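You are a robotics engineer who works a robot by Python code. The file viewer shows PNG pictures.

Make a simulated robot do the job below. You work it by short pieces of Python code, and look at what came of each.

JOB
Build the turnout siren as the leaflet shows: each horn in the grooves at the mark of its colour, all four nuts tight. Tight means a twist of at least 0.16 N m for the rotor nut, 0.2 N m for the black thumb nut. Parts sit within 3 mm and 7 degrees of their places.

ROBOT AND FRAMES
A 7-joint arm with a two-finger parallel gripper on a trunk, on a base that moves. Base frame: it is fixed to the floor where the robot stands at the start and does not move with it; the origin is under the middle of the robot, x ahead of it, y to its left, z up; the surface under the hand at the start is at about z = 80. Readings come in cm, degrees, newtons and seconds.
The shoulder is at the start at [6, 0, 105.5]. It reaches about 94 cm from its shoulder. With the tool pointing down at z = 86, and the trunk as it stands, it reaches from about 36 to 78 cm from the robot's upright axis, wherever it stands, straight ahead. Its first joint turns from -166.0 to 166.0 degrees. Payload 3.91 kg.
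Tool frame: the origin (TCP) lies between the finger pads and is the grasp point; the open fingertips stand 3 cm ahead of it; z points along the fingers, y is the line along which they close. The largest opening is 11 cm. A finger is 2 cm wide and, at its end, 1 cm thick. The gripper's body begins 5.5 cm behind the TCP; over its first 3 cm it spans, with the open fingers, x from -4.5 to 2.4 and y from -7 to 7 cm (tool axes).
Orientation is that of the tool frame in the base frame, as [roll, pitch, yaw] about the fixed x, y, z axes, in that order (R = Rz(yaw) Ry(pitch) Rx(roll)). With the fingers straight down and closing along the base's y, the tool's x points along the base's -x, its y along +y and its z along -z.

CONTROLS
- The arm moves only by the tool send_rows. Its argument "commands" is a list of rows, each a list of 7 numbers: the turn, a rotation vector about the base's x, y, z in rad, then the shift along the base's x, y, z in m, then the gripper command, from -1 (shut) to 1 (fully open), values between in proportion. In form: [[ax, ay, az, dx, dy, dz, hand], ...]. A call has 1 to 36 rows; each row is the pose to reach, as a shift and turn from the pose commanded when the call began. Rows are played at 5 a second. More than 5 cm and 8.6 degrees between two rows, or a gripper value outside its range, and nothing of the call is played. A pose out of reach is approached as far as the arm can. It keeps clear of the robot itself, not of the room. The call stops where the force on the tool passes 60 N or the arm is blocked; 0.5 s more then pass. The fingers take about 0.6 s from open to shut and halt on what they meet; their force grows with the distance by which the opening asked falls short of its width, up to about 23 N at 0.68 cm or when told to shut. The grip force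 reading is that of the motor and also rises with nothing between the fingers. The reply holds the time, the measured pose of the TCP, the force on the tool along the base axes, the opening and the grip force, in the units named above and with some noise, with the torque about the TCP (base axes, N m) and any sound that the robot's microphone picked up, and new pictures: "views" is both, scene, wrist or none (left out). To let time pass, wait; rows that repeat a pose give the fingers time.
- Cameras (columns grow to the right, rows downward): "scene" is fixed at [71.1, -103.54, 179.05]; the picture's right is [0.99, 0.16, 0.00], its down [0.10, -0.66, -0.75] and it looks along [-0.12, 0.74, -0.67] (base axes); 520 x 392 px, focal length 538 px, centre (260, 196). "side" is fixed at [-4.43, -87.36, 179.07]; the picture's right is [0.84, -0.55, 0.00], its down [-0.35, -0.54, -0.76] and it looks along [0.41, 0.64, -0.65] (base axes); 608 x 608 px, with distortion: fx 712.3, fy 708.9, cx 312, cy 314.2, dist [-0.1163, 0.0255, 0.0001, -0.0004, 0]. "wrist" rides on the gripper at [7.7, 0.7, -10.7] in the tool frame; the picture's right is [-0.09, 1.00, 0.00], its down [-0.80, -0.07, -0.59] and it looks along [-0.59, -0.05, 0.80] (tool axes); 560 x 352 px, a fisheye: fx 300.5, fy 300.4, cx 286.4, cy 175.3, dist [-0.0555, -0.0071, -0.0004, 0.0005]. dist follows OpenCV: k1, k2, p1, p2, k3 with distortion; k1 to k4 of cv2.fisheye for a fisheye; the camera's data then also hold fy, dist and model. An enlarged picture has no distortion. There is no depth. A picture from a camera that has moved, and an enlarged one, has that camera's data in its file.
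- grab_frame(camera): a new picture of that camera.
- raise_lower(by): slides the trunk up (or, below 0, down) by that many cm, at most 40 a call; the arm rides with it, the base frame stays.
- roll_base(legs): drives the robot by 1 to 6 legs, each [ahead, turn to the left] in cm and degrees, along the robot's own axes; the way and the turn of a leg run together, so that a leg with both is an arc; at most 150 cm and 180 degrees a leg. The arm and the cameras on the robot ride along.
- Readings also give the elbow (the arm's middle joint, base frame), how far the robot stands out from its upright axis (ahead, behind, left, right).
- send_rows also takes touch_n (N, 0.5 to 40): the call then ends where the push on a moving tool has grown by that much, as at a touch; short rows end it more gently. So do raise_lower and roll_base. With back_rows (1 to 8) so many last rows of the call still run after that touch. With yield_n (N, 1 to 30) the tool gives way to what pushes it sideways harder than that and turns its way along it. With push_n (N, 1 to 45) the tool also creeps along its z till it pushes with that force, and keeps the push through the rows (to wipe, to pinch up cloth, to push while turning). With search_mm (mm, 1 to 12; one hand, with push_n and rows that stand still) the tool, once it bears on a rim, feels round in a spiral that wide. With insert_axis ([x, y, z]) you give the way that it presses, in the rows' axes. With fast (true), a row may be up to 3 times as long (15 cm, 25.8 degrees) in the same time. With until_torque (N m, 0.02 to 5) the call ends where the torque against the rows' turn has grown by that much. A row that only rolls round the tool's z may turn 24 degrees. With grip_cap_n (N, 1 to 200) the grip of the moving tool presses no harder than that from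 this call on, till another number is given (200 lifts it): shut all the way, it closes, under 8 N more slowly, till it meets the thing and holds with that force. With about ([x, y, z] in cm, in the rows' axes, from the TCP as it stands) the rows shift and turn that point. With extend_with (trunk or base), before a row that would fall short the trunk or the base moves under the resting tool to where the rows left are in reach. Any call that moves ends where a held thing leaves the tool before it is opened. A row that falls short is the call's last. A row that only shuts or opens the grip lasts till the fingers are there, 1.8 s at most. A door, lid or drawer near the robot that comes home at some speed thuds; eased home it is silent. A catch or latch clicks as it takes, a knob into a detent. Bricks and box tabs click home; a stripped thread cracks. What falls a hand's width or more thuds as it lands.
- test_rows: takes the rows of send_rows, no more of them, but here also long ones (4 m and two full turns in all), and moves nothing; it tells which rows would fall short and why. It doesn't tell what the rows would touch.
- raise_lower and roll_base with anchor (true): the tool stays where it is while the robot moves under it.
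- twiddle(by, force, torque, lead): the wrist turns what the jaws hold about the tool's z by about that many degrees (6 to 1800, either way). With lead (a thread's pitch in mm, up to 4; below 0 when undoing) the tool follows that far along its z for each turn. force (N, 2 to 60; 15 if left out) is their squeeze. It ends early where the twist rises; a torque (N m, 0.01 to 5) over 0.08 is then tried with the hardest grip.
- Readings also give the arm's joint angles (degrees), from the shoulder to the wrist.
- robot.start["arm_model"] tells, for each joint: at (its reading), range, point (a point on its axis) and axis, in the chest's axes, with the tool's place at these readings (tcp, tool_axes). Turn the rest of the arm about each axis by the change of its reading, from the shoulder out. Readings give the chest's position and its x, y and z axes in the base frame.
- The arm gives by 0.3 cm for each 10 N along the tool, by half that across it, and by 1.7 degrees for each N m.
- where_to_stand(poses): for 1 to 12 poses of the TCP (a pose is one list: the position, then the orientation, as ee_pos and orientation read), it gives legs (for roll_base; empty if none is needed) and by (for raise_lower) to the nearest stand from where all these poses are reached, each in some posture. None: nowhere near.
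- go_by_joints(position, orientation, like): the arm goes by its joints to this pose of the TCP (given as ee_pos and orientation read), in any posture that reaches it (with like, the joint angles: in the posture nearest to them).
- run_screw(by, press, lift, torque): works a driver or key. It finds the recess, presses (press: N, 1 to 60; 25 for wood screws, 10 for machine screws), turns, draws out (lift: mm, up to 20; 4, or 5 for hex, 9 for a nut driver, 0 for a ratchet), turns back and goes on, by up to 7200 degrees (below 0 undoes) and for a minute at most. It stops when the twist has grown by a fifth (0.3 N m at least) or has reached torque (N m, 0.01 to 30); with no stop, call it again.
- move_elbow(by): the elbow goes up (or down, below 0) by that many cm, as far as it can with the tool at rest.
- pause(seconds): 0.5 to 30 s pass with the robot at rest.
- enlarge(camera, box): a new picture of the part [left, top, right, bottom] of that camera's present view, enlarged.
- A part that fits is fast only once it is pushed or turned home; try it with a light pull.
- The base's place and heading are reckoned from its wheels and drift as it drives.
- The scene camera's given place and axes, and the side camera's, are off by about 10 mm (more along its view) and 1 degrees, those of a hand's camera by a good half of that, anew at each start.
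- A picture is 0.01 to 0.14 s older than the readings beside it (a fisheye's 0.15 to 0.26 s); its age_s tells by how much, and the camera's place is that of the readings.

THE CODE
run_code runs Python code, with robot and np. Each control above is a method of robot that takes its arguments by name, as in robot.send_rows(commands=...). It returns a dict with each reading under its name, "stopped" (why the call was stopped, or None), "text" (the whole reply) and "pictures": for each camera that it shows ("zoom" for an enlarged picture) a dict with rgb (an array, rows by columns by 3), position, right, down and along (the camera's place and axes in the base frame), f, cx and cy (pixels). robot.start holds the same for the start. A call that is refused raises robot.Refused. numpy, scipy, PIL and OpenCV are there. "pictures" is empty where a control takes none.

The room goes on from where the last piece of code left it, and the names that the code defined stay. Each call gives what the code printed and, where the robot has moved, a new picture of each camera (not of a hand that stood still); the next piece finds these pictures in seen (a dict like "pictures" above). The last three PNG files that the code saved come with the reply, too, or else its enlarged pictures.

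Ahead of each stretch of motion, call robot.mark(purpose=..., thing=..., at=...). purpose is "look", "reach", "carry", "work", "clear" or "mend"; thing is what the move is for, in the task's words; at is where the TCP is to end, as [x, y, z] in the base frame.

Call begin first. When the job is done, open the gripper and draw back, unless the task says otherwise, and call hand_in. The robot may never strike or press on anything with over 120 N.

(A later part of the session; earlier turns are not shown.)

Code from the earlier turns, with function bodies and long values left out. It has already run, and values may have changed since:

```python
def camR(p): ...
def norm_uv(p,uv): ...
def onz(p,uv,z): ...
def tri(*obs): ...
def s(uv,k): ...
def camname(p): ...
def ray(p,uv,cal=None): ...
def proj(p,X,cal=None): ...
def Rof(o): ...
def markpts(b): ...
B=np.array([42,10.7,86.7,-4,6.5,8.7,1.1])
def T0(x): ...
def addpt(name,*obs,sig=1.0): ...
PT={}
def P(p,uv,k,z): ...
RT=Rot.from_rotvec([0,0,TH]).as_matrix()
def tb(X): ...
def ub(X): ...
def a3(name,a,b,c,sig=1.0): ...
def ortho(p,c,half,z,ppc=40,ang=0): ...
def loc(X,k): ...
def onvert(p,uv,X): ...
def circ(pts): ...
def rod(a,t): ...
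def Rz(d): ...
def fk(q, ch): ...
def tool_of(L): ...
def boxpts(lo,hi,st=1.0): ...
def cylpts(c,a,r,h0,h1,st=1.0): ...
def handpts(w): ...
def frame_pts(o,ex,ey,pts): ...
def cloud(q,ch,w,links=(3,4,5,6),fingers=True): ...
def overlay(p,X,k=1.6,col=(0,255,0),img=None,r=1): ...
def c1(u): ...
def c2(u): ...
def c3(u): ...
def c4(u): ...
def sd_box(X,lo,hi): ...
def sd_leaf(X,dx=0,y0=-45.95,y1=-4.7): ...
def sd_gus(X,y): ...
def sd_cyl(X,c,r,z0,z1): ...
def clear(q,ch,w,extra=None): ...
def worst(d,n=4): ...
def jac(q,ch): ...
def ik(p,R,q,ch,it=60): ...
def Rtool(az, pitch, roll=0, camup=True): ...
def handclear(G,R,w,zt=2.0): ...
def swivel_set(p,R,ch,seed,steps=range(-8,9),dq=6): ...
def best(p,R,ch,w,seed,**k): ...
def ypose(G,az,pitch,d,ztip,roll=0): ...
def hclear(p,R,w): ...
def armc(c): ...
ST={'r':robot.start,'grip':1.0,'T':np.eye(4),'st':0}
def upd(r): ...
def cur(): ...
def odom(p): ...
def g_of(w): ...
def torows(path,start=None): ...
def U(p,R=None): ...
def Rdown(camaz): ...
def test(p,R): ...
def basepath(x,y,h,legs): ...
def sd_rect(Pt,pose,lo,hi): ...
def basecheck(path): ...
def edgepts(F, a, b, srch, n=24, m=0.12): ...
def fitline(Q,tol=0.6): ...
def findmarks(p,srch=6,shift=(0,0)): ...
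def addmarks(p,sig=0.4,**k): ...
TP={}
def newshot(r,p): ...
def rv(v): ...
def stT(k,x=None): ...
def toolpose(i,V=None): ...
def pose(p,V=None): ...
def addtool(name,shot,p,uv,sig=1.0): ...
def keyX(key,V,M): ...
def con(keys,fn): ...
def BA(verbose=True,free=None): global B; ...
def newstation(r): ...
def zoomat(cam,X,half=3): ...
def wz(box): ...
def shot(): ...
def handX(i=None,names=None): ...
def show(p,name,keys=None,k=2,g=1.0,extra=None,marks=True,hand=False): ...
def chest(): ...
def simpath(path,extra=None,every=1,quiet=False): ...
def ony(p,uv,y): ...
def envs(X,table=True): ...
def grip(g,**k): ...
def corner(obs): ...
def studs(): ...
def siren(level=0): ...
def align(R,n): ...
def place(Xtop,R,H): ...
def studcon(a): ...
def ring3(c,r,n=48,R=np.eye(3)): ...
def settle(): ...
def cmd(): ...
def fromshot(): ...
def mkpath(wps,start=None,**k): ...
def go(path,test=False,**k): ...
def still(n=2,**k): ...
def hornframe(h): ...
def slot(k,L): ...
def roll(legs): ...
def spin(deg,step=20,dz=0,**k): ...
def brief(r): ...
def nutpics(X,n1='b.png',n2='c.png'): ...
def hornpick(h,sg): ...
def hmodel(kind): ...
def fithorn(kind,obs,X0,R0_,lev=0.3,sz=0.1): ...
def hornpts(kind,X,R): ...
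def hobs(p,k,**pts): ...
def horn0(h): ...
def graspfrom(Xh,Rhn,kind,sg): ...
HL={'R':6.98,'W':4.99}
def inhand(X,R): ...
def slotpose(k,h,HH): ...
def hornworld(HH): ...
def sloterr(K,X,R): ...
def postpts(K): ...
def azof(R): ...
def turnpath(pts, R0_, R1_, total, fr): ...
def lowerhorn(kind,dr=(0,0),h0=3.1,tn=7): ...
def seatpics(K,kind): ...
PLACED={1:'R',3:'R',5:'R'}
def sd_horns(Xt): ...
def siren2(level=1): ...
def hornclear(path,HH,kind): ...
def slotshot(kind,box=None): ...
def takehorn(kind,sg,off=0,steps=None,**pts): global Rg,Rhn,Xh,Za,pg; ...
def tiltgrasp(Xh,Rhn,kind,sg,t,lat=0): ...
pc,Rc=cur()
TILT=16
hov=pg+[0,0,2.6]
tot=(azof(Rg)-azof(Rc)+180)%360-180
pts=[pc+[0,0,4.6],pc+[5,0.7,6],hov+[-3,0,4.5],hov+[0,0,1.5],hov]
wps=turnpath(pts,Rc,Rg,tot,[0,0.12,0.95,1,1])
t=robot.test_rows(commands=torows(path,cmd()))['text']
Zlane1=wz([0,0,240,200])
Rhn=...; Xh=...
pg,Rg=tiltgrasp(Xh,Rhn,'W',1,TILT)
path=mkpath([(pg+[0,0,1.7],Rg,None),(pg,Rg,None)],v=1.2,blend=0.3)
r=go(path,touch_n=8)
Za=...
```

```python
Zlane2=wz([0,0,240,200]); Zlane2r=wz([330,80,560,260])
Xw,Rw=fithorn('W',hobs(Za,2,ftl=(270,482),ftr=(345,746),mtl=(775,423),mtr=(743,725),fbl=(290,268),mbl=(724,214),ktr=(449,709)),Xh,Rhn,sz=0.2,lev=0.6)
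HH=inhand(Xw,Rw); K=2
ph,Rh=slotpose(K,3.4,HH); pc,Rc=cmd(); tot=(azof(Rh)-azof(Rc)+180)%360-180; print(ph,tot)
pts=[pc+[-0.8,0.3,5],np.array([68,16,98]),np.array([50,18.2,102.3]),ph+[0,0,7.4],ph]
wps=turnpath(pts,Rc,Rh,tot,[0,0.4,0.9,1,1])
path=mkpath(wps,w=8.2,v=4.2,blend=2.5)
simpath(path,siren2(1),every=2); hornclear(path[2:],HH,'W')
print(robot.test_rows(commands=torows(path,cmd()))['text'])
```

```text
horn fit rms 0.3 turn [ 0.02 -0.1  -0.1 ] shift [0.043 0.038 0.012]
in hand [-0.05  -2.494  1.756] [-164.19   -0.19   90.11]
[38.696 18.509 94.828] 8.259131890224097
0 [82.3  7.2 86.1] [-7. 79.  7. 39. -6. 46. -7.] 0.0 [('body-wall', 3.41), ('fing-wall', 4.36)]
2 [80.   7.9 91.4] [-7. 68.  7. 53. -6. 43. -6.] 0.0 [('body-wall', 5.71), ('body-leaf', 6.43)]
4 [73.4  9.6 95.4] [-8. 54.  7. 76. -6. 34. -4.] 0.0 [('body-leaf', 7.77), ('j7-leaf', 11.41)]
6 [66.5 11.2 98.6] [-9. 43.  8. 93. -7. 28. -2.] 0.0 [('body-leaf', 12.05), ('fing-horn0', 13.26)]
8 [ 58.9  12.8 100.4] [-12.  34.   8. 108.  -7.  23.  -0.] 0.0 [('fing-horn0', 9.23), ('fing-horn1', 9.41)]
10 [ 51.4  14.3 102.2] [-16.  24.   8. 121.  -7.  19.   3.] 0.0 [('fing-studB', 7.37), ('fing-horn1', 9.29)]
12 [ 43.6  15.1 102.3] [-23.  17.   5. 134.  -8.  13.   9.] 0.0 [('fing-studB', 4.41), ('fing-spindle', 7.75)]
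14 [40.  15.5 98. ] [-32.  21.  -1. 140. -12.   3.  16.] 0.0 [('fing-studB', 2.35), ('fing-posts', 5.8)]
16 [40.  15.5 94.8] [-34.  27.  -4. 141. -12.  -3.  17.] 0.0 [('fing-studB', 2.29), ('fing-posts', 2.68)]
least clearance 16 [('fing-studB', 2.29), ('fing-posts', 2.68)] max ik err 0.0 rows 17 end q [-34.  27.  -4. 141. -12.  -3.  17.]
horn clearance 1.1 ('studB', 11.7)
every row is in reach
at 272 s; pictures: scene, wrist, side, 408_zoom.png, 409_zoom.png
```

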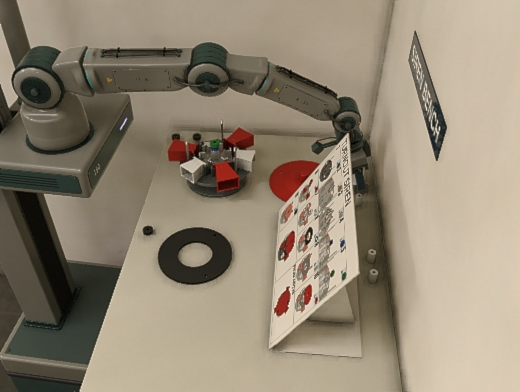

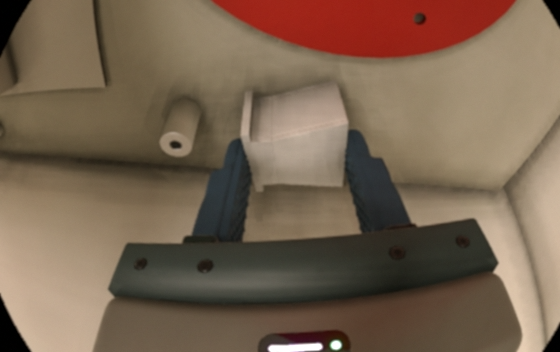

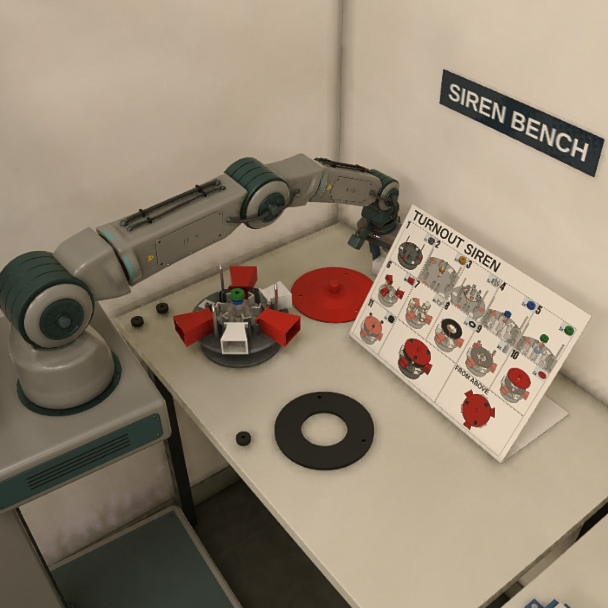

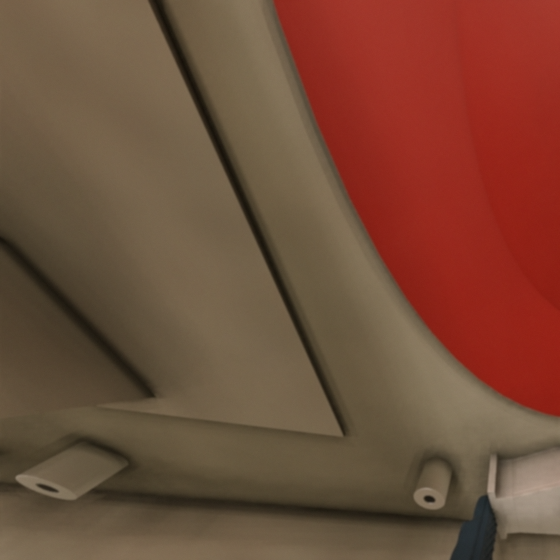

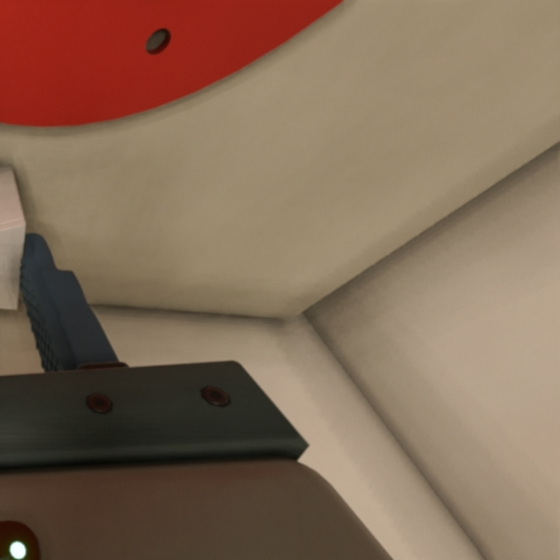

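```python
pts=[pc+[-0.8,0.3,5],np.array([68,16,98]),np.array([50,18.2,102.6]),ph+[-0.4,0,8.2],ph+[-0.2,0,3],ph]
wps=turnpath(pts,Rc,Rh,tot,[0,0.4,0.9,1,1,1])
path=mkpath(wps,w=8.2,v=4.0,blend=2.2); hornclear(path[2:],HH,'W')
robot.mark(purpose='carry',thing='white horn',at=[float(v) for v in slotpose(K,0,HH)[0]])
r=go(path); settle(); Zm,Zc,Zd=slotshot('W',[60,0,400,260])
```

```text
horn clearance 1.17 ('studB', 15.0)
t 275.8 | tcp(table) [39.979 15.487 94.701] err [-0.024 -0.001 -0.127] [-0.06  0.22  0.05] | F [0.1, 0.1, -0.1] open 4.91 22.5 | q [-33.7, 26.8, -3.4, 140.2, -11.8, -2.6, 16.3] 0.9
1 corners; mean [ 0.597 -2.083] sd [0. 0.]
flange foot: radial -0.018 lateral -0.025 height 3.383 turn [0.12 0.05 0.16]
at 276 s; pictures: scene, wrist, side, a.png, b.png, c.png
```

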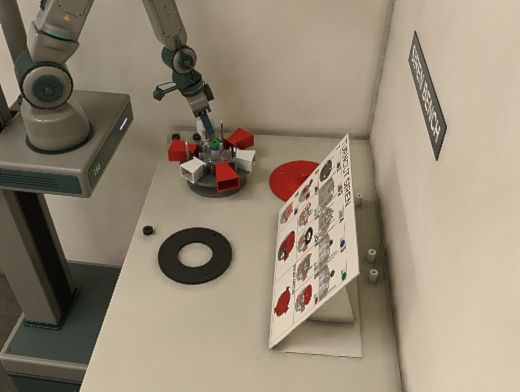

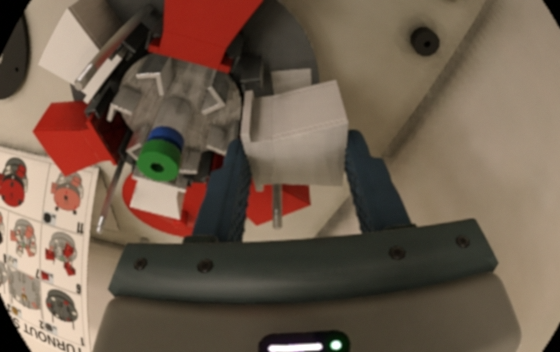

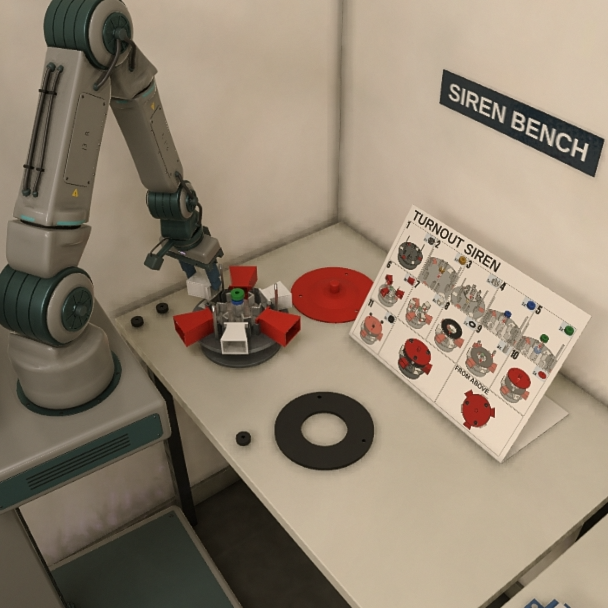

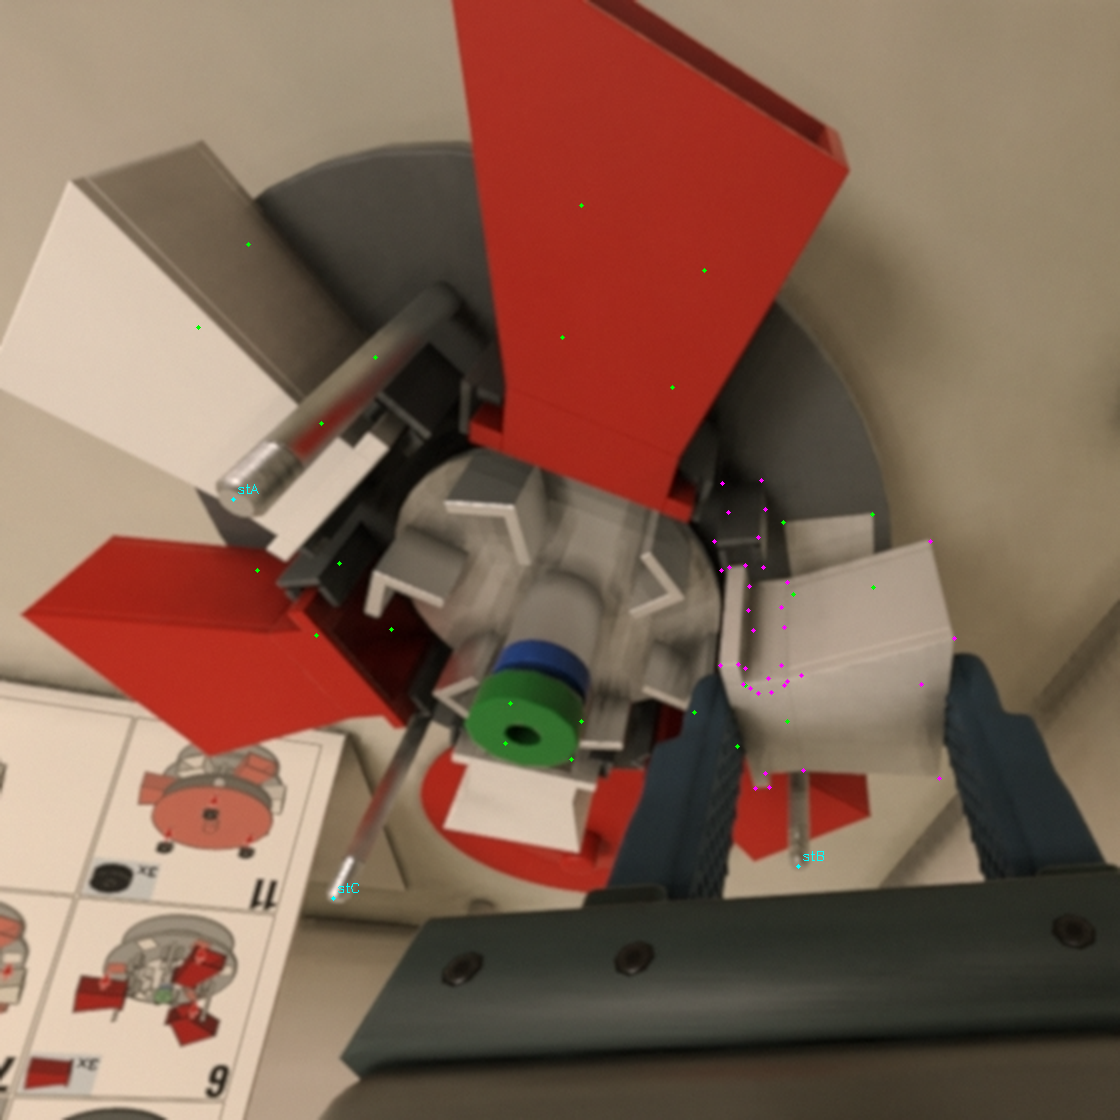

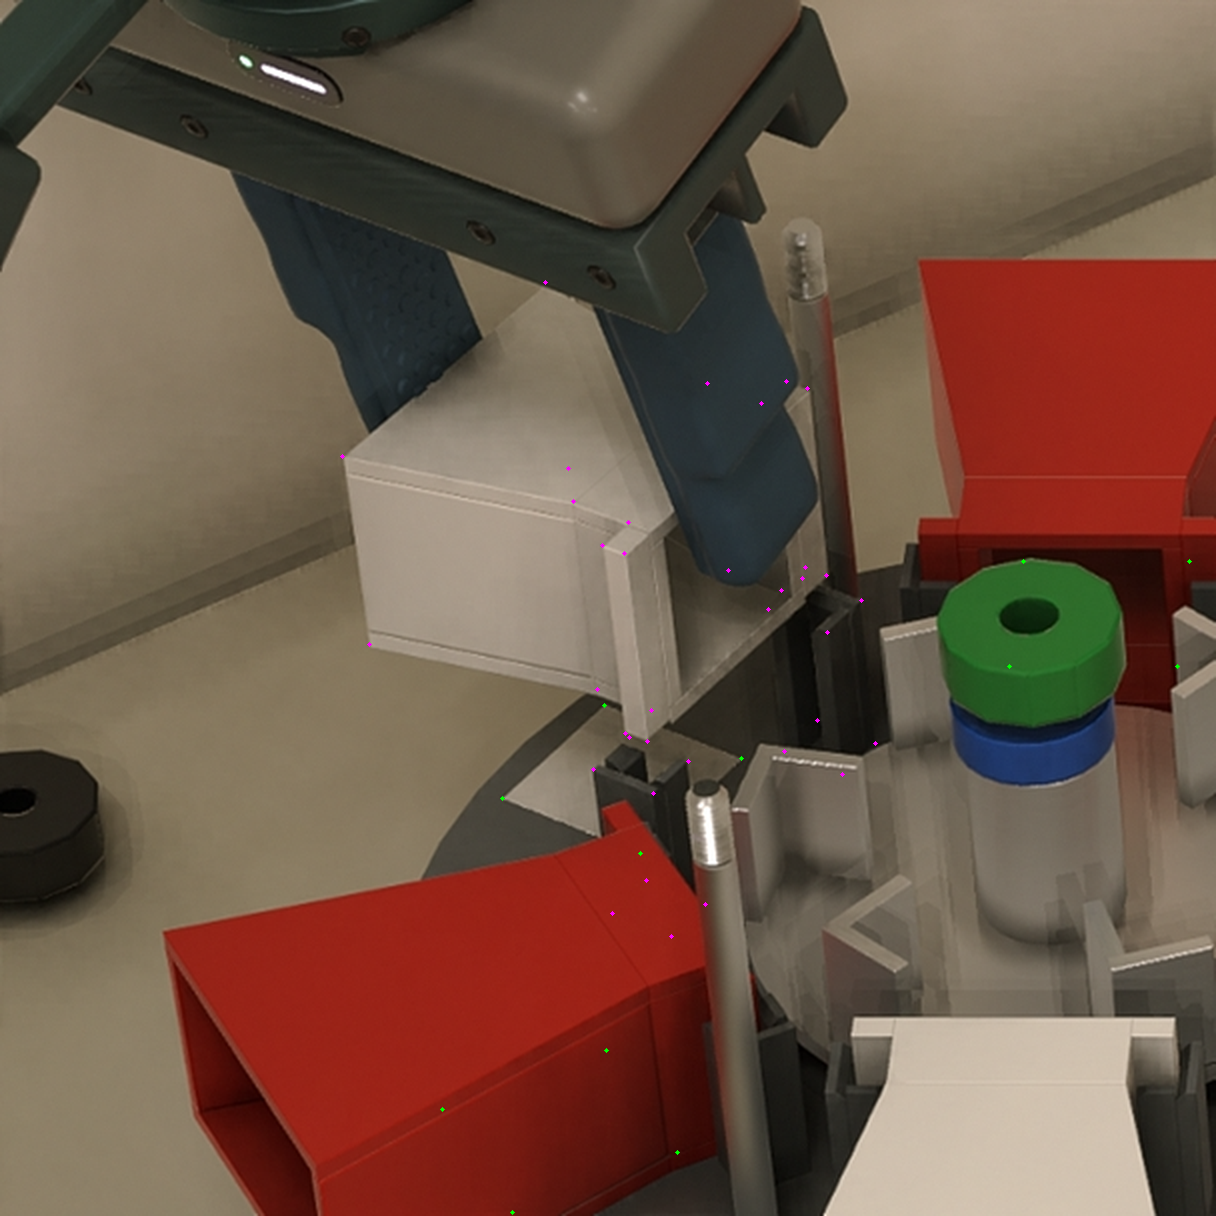

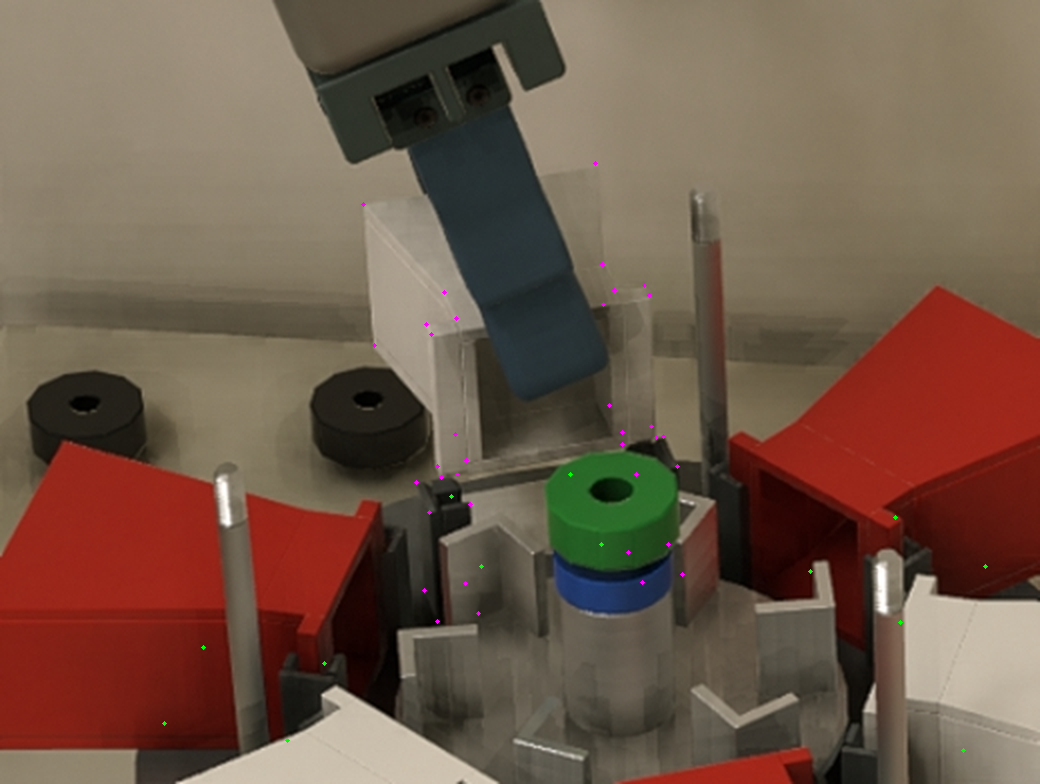

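```python
r=lowerhorn('W',dr=(0.02,0.02))
```

```text
t 278.9 | tcp(table) [39.951 15.607 91.485] err [-0.034  0.108  0.263] [-0.01 -0.1  -0.39] | F [-0.5, 0.1, 0.4] open 4.91 22.8 | q [-35.8, 32.9, -5.3, 139.9, -10.5, -8.6, 16.3] 0.9
   ["stopped in row 10: the force on the tool changed by as much as was asked; the commanded pose now lies on the row's line, as far along as the tool got"]
flange foot: radial 0.098 lateral 0.036 height 0.112 turn [-0.12  0.03 -0.33]
at 279 s; pictures: scene, wrist, side, b.png, c.png
```

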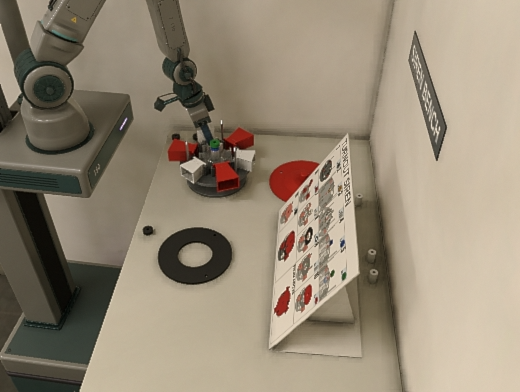

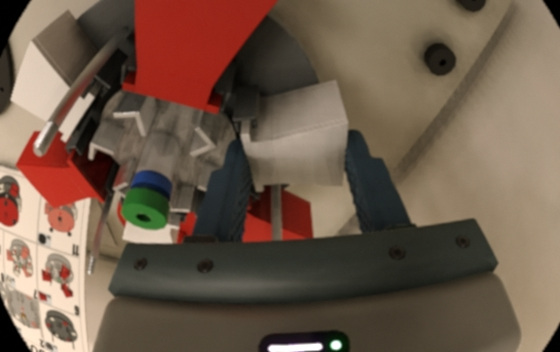

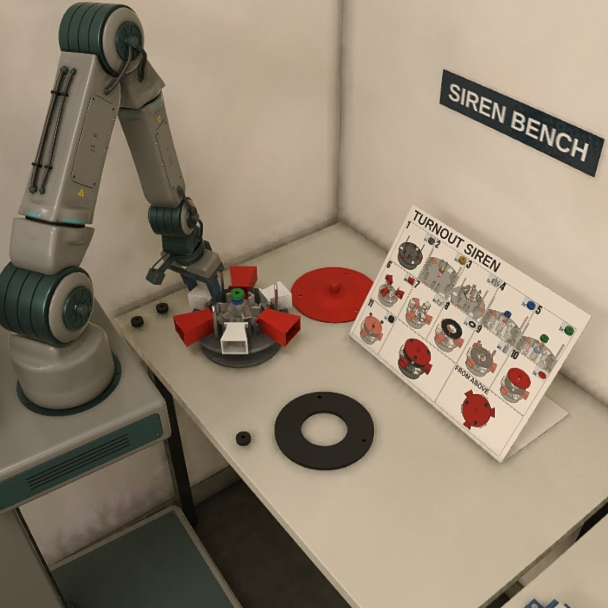

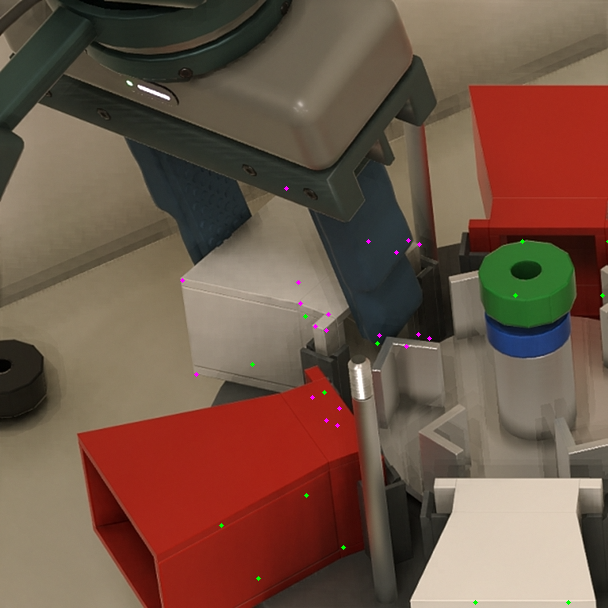

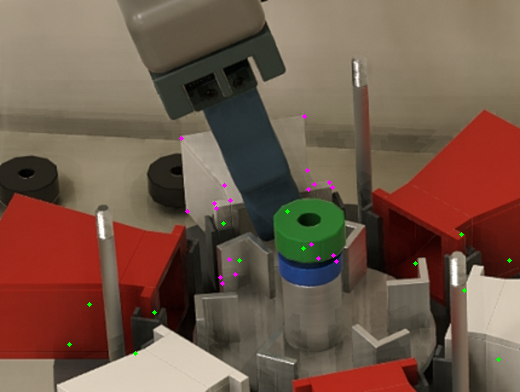

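```python
PLACED[2]='W'
print(PT['h1'],PT['h2'],np.linalg.norm(PT['h1']-PT['h2']))
for n in 'ABC': d=PT['st'+n]-B[:3]; print(n,PT['st'+n],np.hypot(*d[:2]),np.degrees(np.arctan2(d[1],d[0])))
m=(PT['h1']+PT['h2'])/2; u=PT['h2']-PT['h1']; nn=np.array([u[1],-u[0],0])/np.linalg.norm(u[:2]); 
c=m+nn*3.8; 
if np.linalg.norm(c[:2]-[43.7,-17.8])>2: c=m-nn*3.8
print(c,[np.degrees(np.arctan2(*(PT[h]-c)[[1,0]])) for h in('h1','h2')])
E=np.vstack([ring3(c,9.0),ring3(c,4.18)])
Zrs=zoomat('side',E,6); Zrc=zoomat('scene',E,5)
show(Zrs,'b.png',keys=['h1','h2'],k=2,g=2.2,extra=E,marks=False); show(Zrc,'c.png',keys=['h1','h2'],k=2,g=2.2,extra=E,marks=False)
```

```text
[ 47.12  -11.198  80.786] [ 47.841 -24.34   80.793] 13.161912882396527
A [36.055  8.105 94.773] 7.600188665203169 -153.06068581778283
B [43.237 19.137 94.76 ] 7.599042866130038 86.9316534663018
C [49.201  7.402 94.79 ] 7.601358555501482 -33.05490227416924
[ 43.686 -17.978  80.79 ] [np.float64(63.13860169768895), np.float64(-56.85508215839687)]
at 279 s; pictures: b.png, c.png
```

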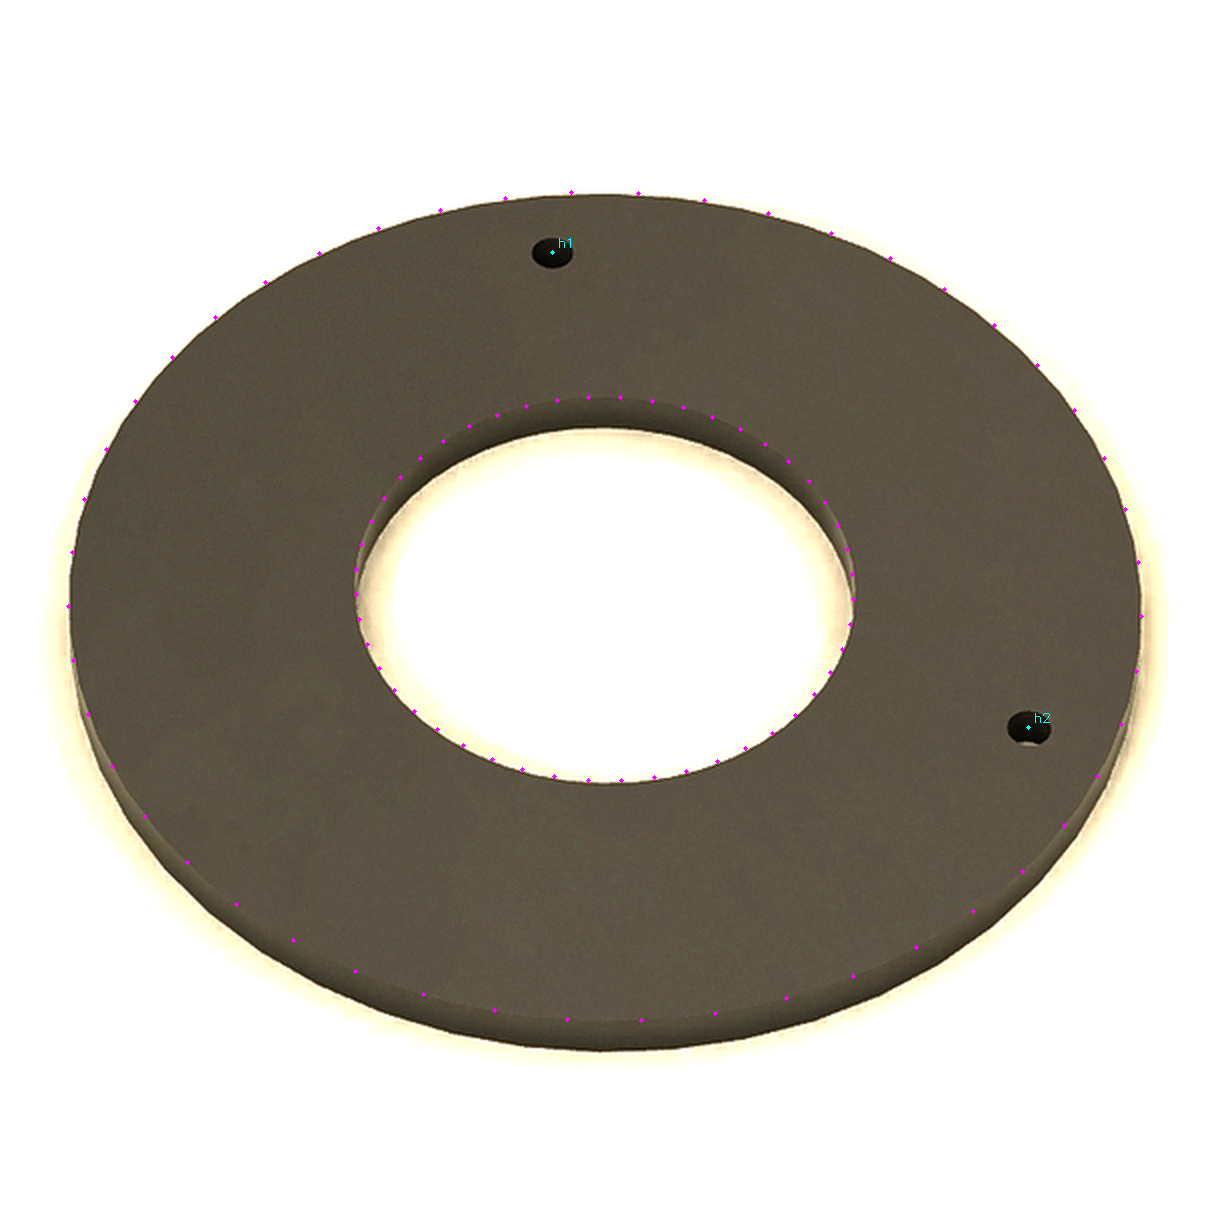

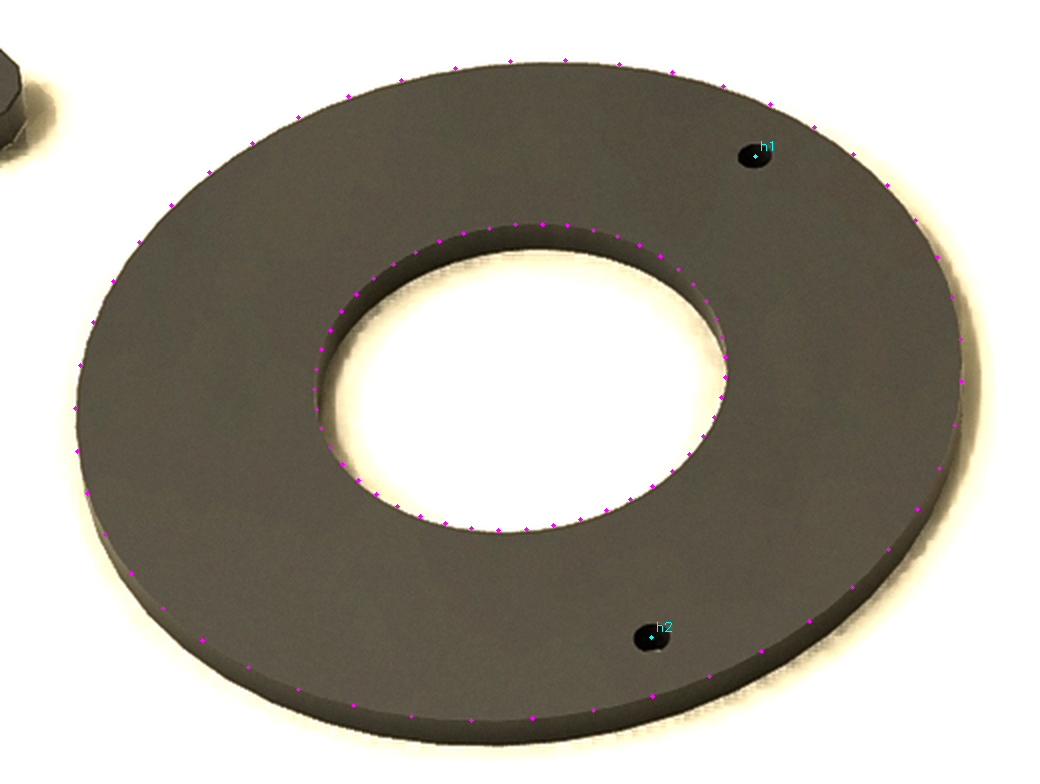

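```python
RINGC=c.copy(); RINGC[2]=80.79
ga=3.14; u=np.array([np.cos(np.radians(ga)),np.sin(np.radians(ga)),0])
pg=RINGC+u*6.53; pg[2]=83.15; Rg=Rdown(ga-90)
pc,Rc=cur(); hov=pg+[0,0,1.8]; tot=(azof(Rg)-azof(Rc)+180)%360-180; print(pg,tot)
pts=[pc+[0,0,8.6],np.array([45,2,100]),hov+[-0.7,2.5,5],hov+[0,0,2],hov]
wps=turnpath(pts,Rc,Rg,tot,[0,0.45,0.95,1,1]); wps[0]=(wps[0][0],wps[0][1],g_of(5.7)); wps[2]=(wps[2][0],wps[2][1],g_of(6.2))
path=mkpath(wps,start=(pc,Rc),g0=g_of(5.7),blend=2.0,w=8.2,v=4.2)
simpath(path,siren2(1),every=2)
t=robot.test_rows(commands=torows(path,cmd()))['text']; print(t)
```

```text
[ 50.206 -17.62   83.15 ] 66.47708701814878
0 [40.  15.6 92.3] [-36.  31.  -5. 140. -10.  -8.  16.] 0.0 [('fing-posts', 0.14), ('fing-horn2', 0.22)]
2 [40.  15.6 98.4] [-33.  20.  -2. 140. -11.   4.  16.] 0.0 [('fing-studB', 2.71), ('fing-spindle', 3.91)]
4 [ 41.7   9.7 100.1] [ -1.  18.  20. 139. -13.  11.  -4.] 0.0 [('fing-spindle', 4.13), ('fing-studB', 4.48)]
6 [ 43.9   2.3 100. ] [ 23.  23.  32. 135. -16.  19. -29.] 0.0 [('fing-studC', 3.98), ('fing-studA', 4.51)]
8 [45.6 -4.8 98.1] [ 34.  29.  33. 129. -23.  24. -46.] 0.0 [('fing-horn5', 5.66), ('fing-horn4', 6.21)]
10 [ 46.8 -11.4  94.3] [ 38.  37.  30. 123. -32.  26. -59.] 0.0 [('fing-horn5', 5.21), ('fing-horn4', 8.64)]
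12 [ 48.1 -18.1  90.4] [ 41.  45.  28. 116. -40.  29. -72.] 0.0 [('fing-leaf', 11.47), ('body-horn5', 11.56)]
14 [ 48.7 -21.4  85.7] [ 41.  52.  24. 111. -46.  27. -76.] 0.0 [('fing-leaf', 8.83), ('body-table', 11.12)]
15 [ 48.7 -21.4  85. ] [ 41.  53.  24. 110. -46.  26. -76.] 0.0 [('fing-leaf', 8.65), ('body-table', 10.35)]
least clearance 0 [('fing-posts', 0.14), ('fing-horn2', 0.22)] max ik err 0.0 rows 16 end q [ 41.  53.  24. 110. -46.  26. -76.]
every row is in reach
at 279 s; pictures: scene, wrist, side
```

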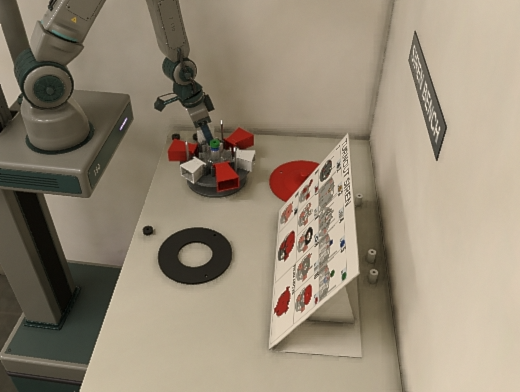

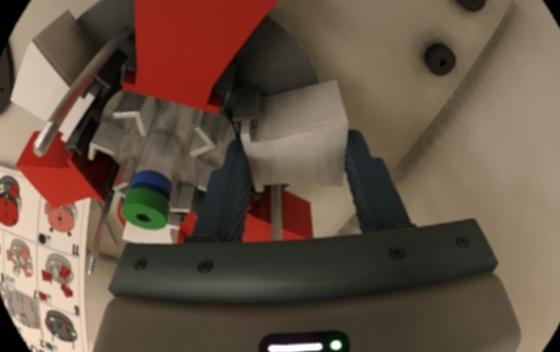

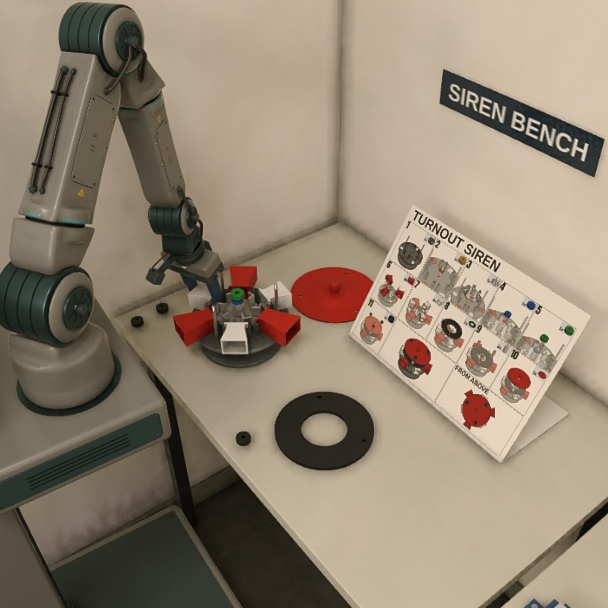

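```python
robot.mark(purpose='clear',thing='white horn',at=[float(v) for v in pc+[0,0,8.6]])
grip(g_of(5.7))
robot.mark(purpose='reach',thing='black ring',at=[float(v) for v in pg])
path=mkpath(wps,blend=2.0,w=8.2,v=4.2)
r=go(path); settle()
E=np.vstack([ring3(RINGC,9.0),ring3(RINGC,4.18)])
Za=wz([200,0,540,260]); show(Za,'a.png',keys=['h1','h2'],k=2,g=1.6,extra=E,marks=False)
EA=np.vstack([hornpts(PLACED[k],*slotpose(k,0,(np.zeros(3),np.eye(3)))) for k in PLACED])
Zc=zoomat('side',EA,6); show(Zc,'b.png',keys=['stA','stB','stC'],k=2,extra=EA[[i for i in range(len(EA)) if EA[i,2]>88]],marks=False)
Zd=zoomat('scene',handX(),10); show(Zd,'c.png',keys=['h1','h2'],k=2,g=1.3,extra=E,marks=False,hand=True)
```

```text
t 279.4 None open 5.71 0.1 F [0.0, 0.1, -0.3] [39.952 15.627 91.475] []
t 283.1 | tcp(table) [ 48.695 -21.681  84.923] err [ 0.009 -0.262 -0.027] [ 0.    0.   -0.08] | F [-0.1, 0.8, 0.0] open 6.1 0.1 | q [39.2, 52.7, 21.5, 109.9, -42.6, 25.6, -78.5] 0.9
at 284 s; pictures: scene, wrist, side, a.png, b.png, c.png
```

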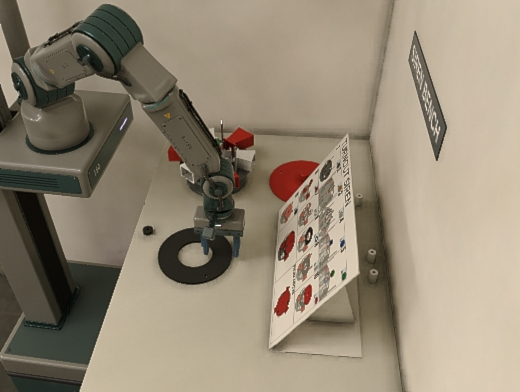

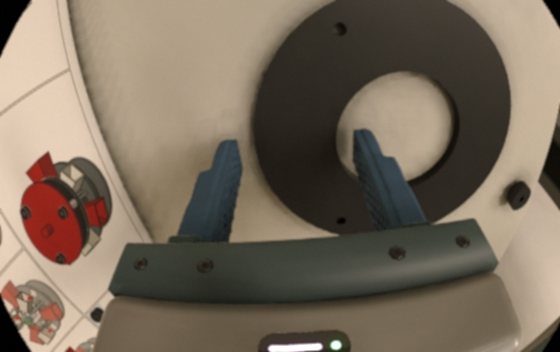

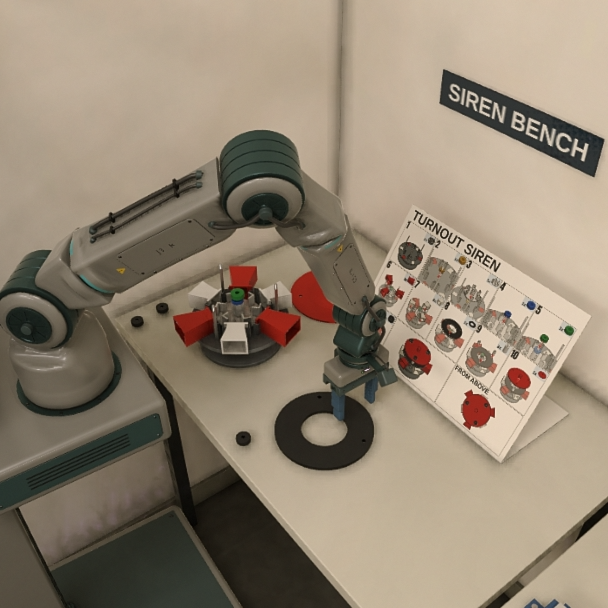

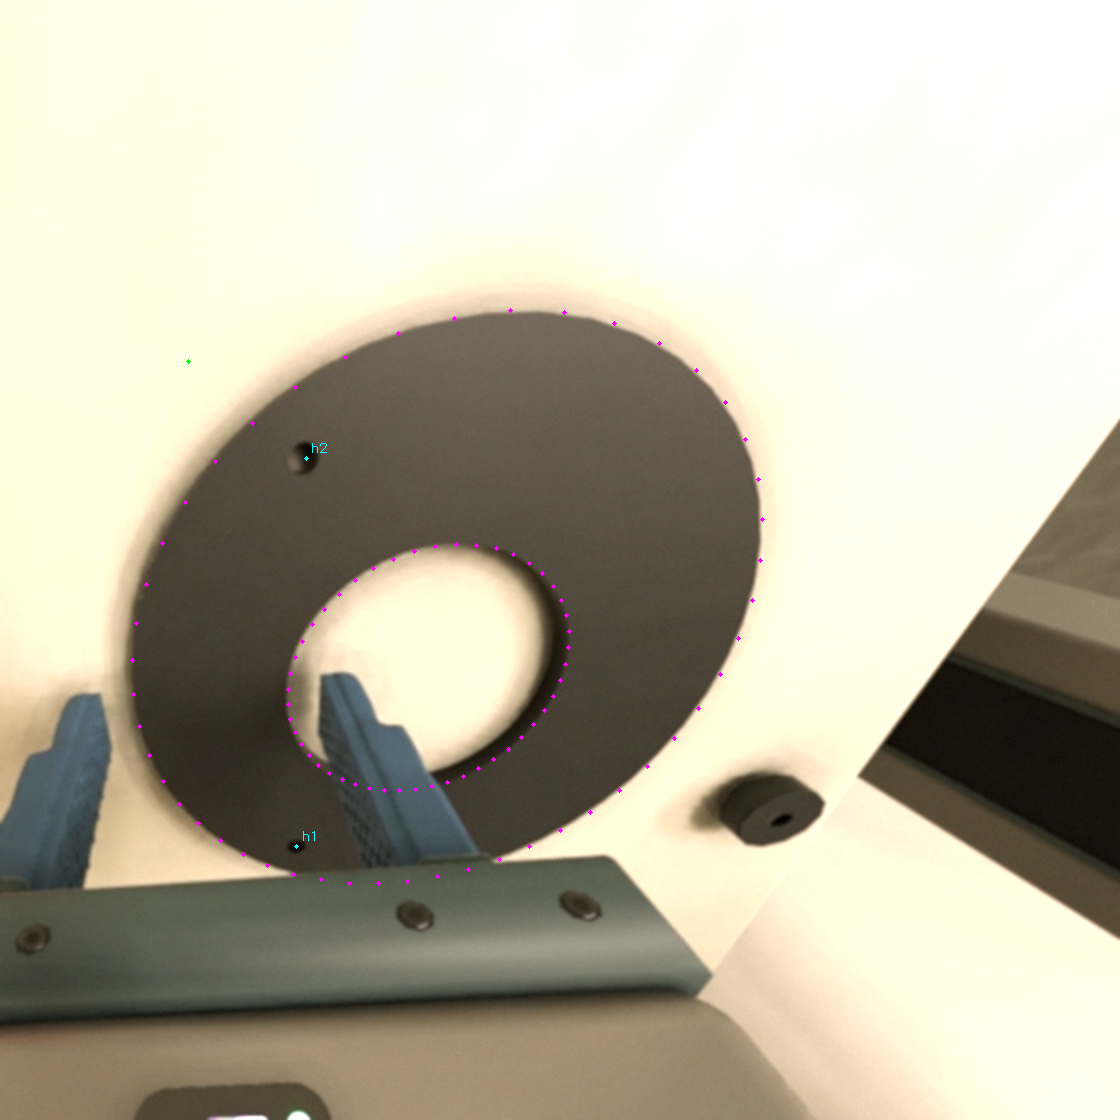

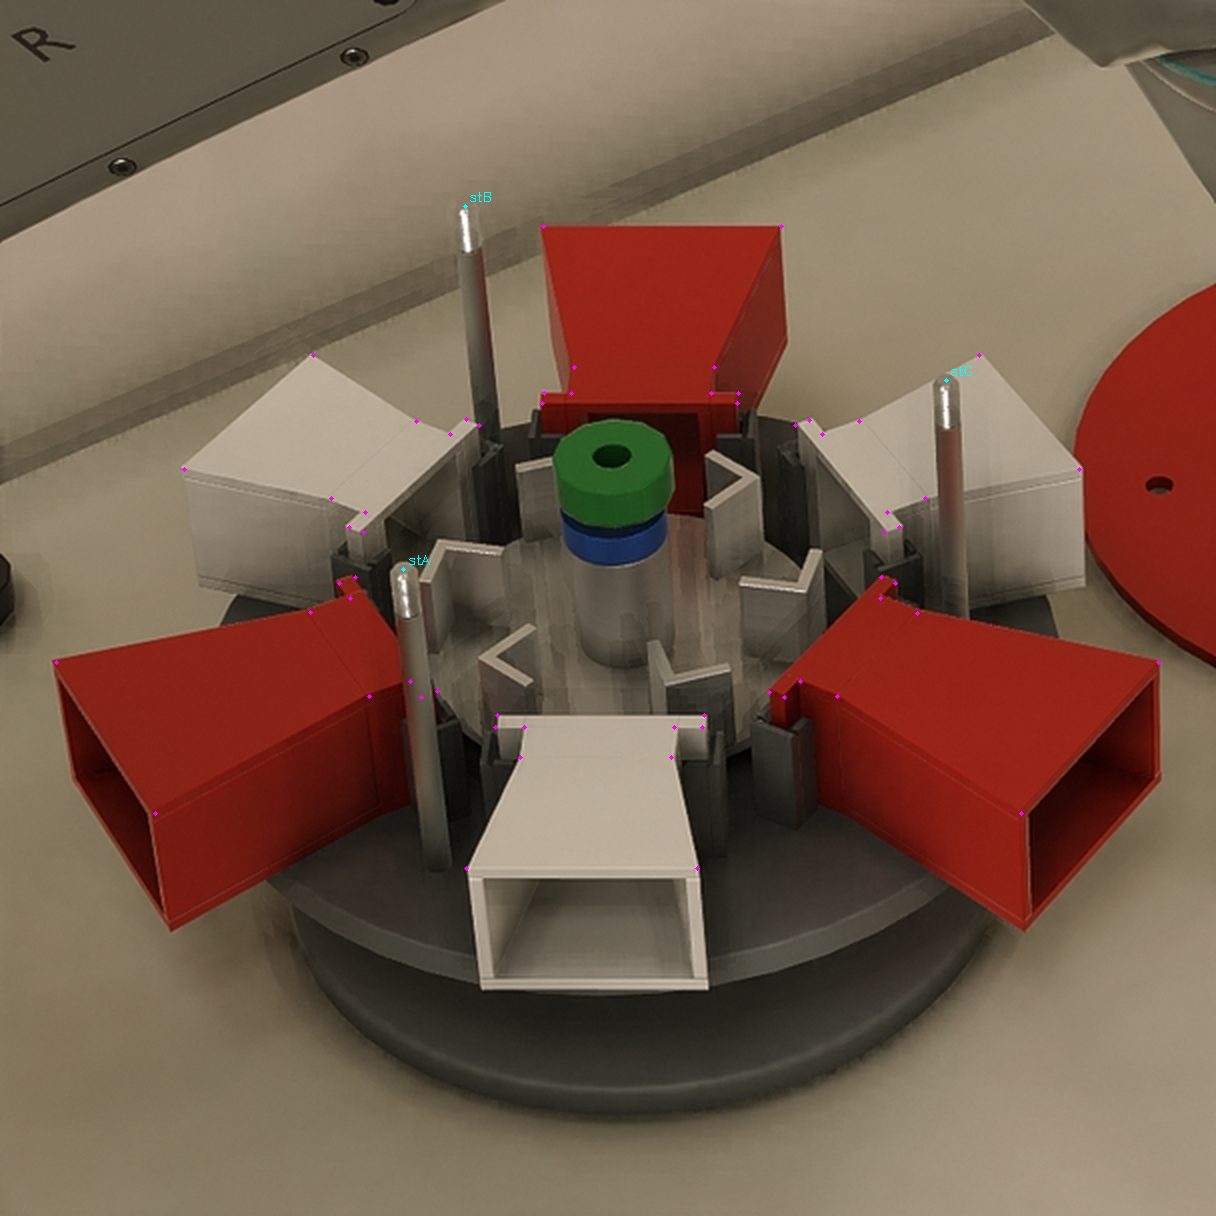

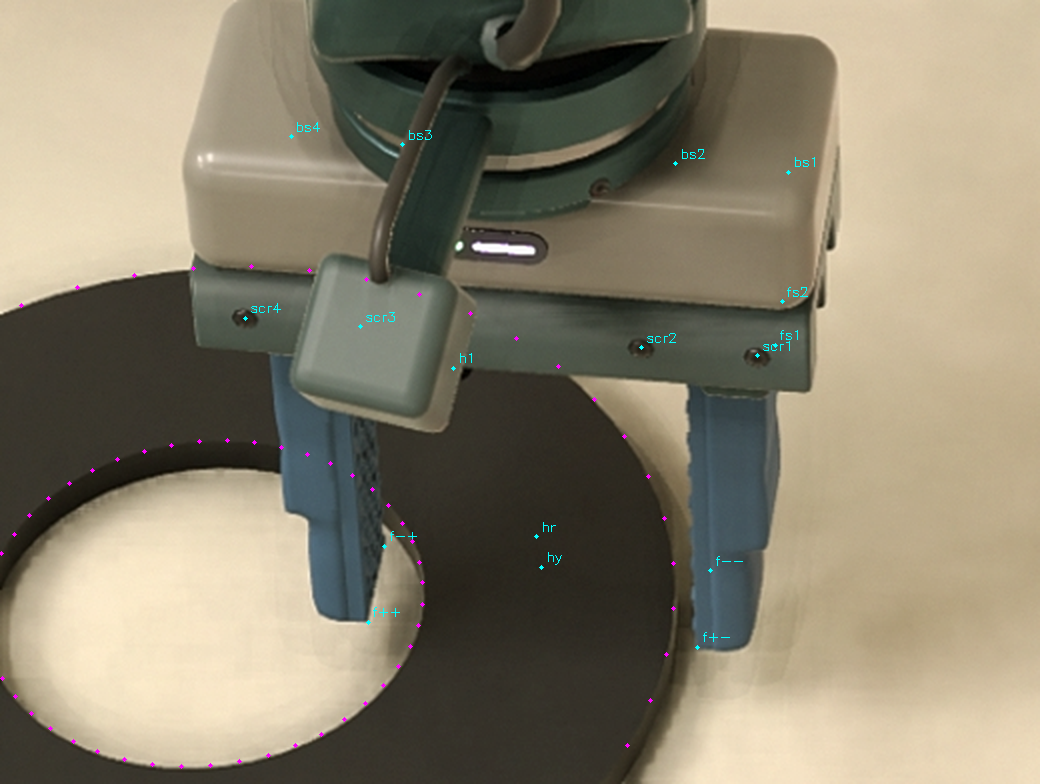

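```python
addpt('h1',(Za,s((295.5,846),2))); addpt('h2',(Za,s((303,458),2)))
for n,uv in dict(scr4=(245,318),scr2=(641,348),scr1=(757,356)).items(): addtool(n,ST['shot'],Zd,s(uv,2),0.6)
BA(False); print({k:v for k,v in TP.items() if k[0]=='f'})
fromshot(); print(pg-cmd()[0])
pg[2]=83.13
path=mkpath([(pg+[0,0,1.2],Rg,None),(pg,Rg,None)],v=0.8,blend=0.3)
r=go(path,touch_n=5)
shot(); Zd=zoomat('side',np.array([pg+[0,0,-3],pg+[4,0,-3],pg+[-4,0,-3]]),10); show(Zd,'c.png',keys=['h1','h2'],k=2,g=1.3,extra=E,marks=False,hand=True)
```

```text
{'fs1': array([ 0.553, -1.625, -4.899]), 'fs2': array([-0.552, -1.625, -4.9  ]), 'f++': array([0.971, 0.088, 2.979]), 'f-+': array([-0.972,  0.088,  2.98 ]), 'f+-': array([ 0.971, -0.087,  2.98 ]), 'f--': array([-0.971, -0.088,  2.979])}
[-0.05   0.303 -1.778]
t 285.0 | tcp(table) [ 48.845 -21.172  83.16 ] err [0.12  0.257 0.03 ] [ 0.    0.01 -0.09] | F [-0.6, 0.6, 0.5] open 6.1 0.2 | q [37.4, 54.6, 19.7, 109.6, -43.7, 23.5, -76.9] 0.9
at 285 s; pictures: scene, wrist, side, c.png
```

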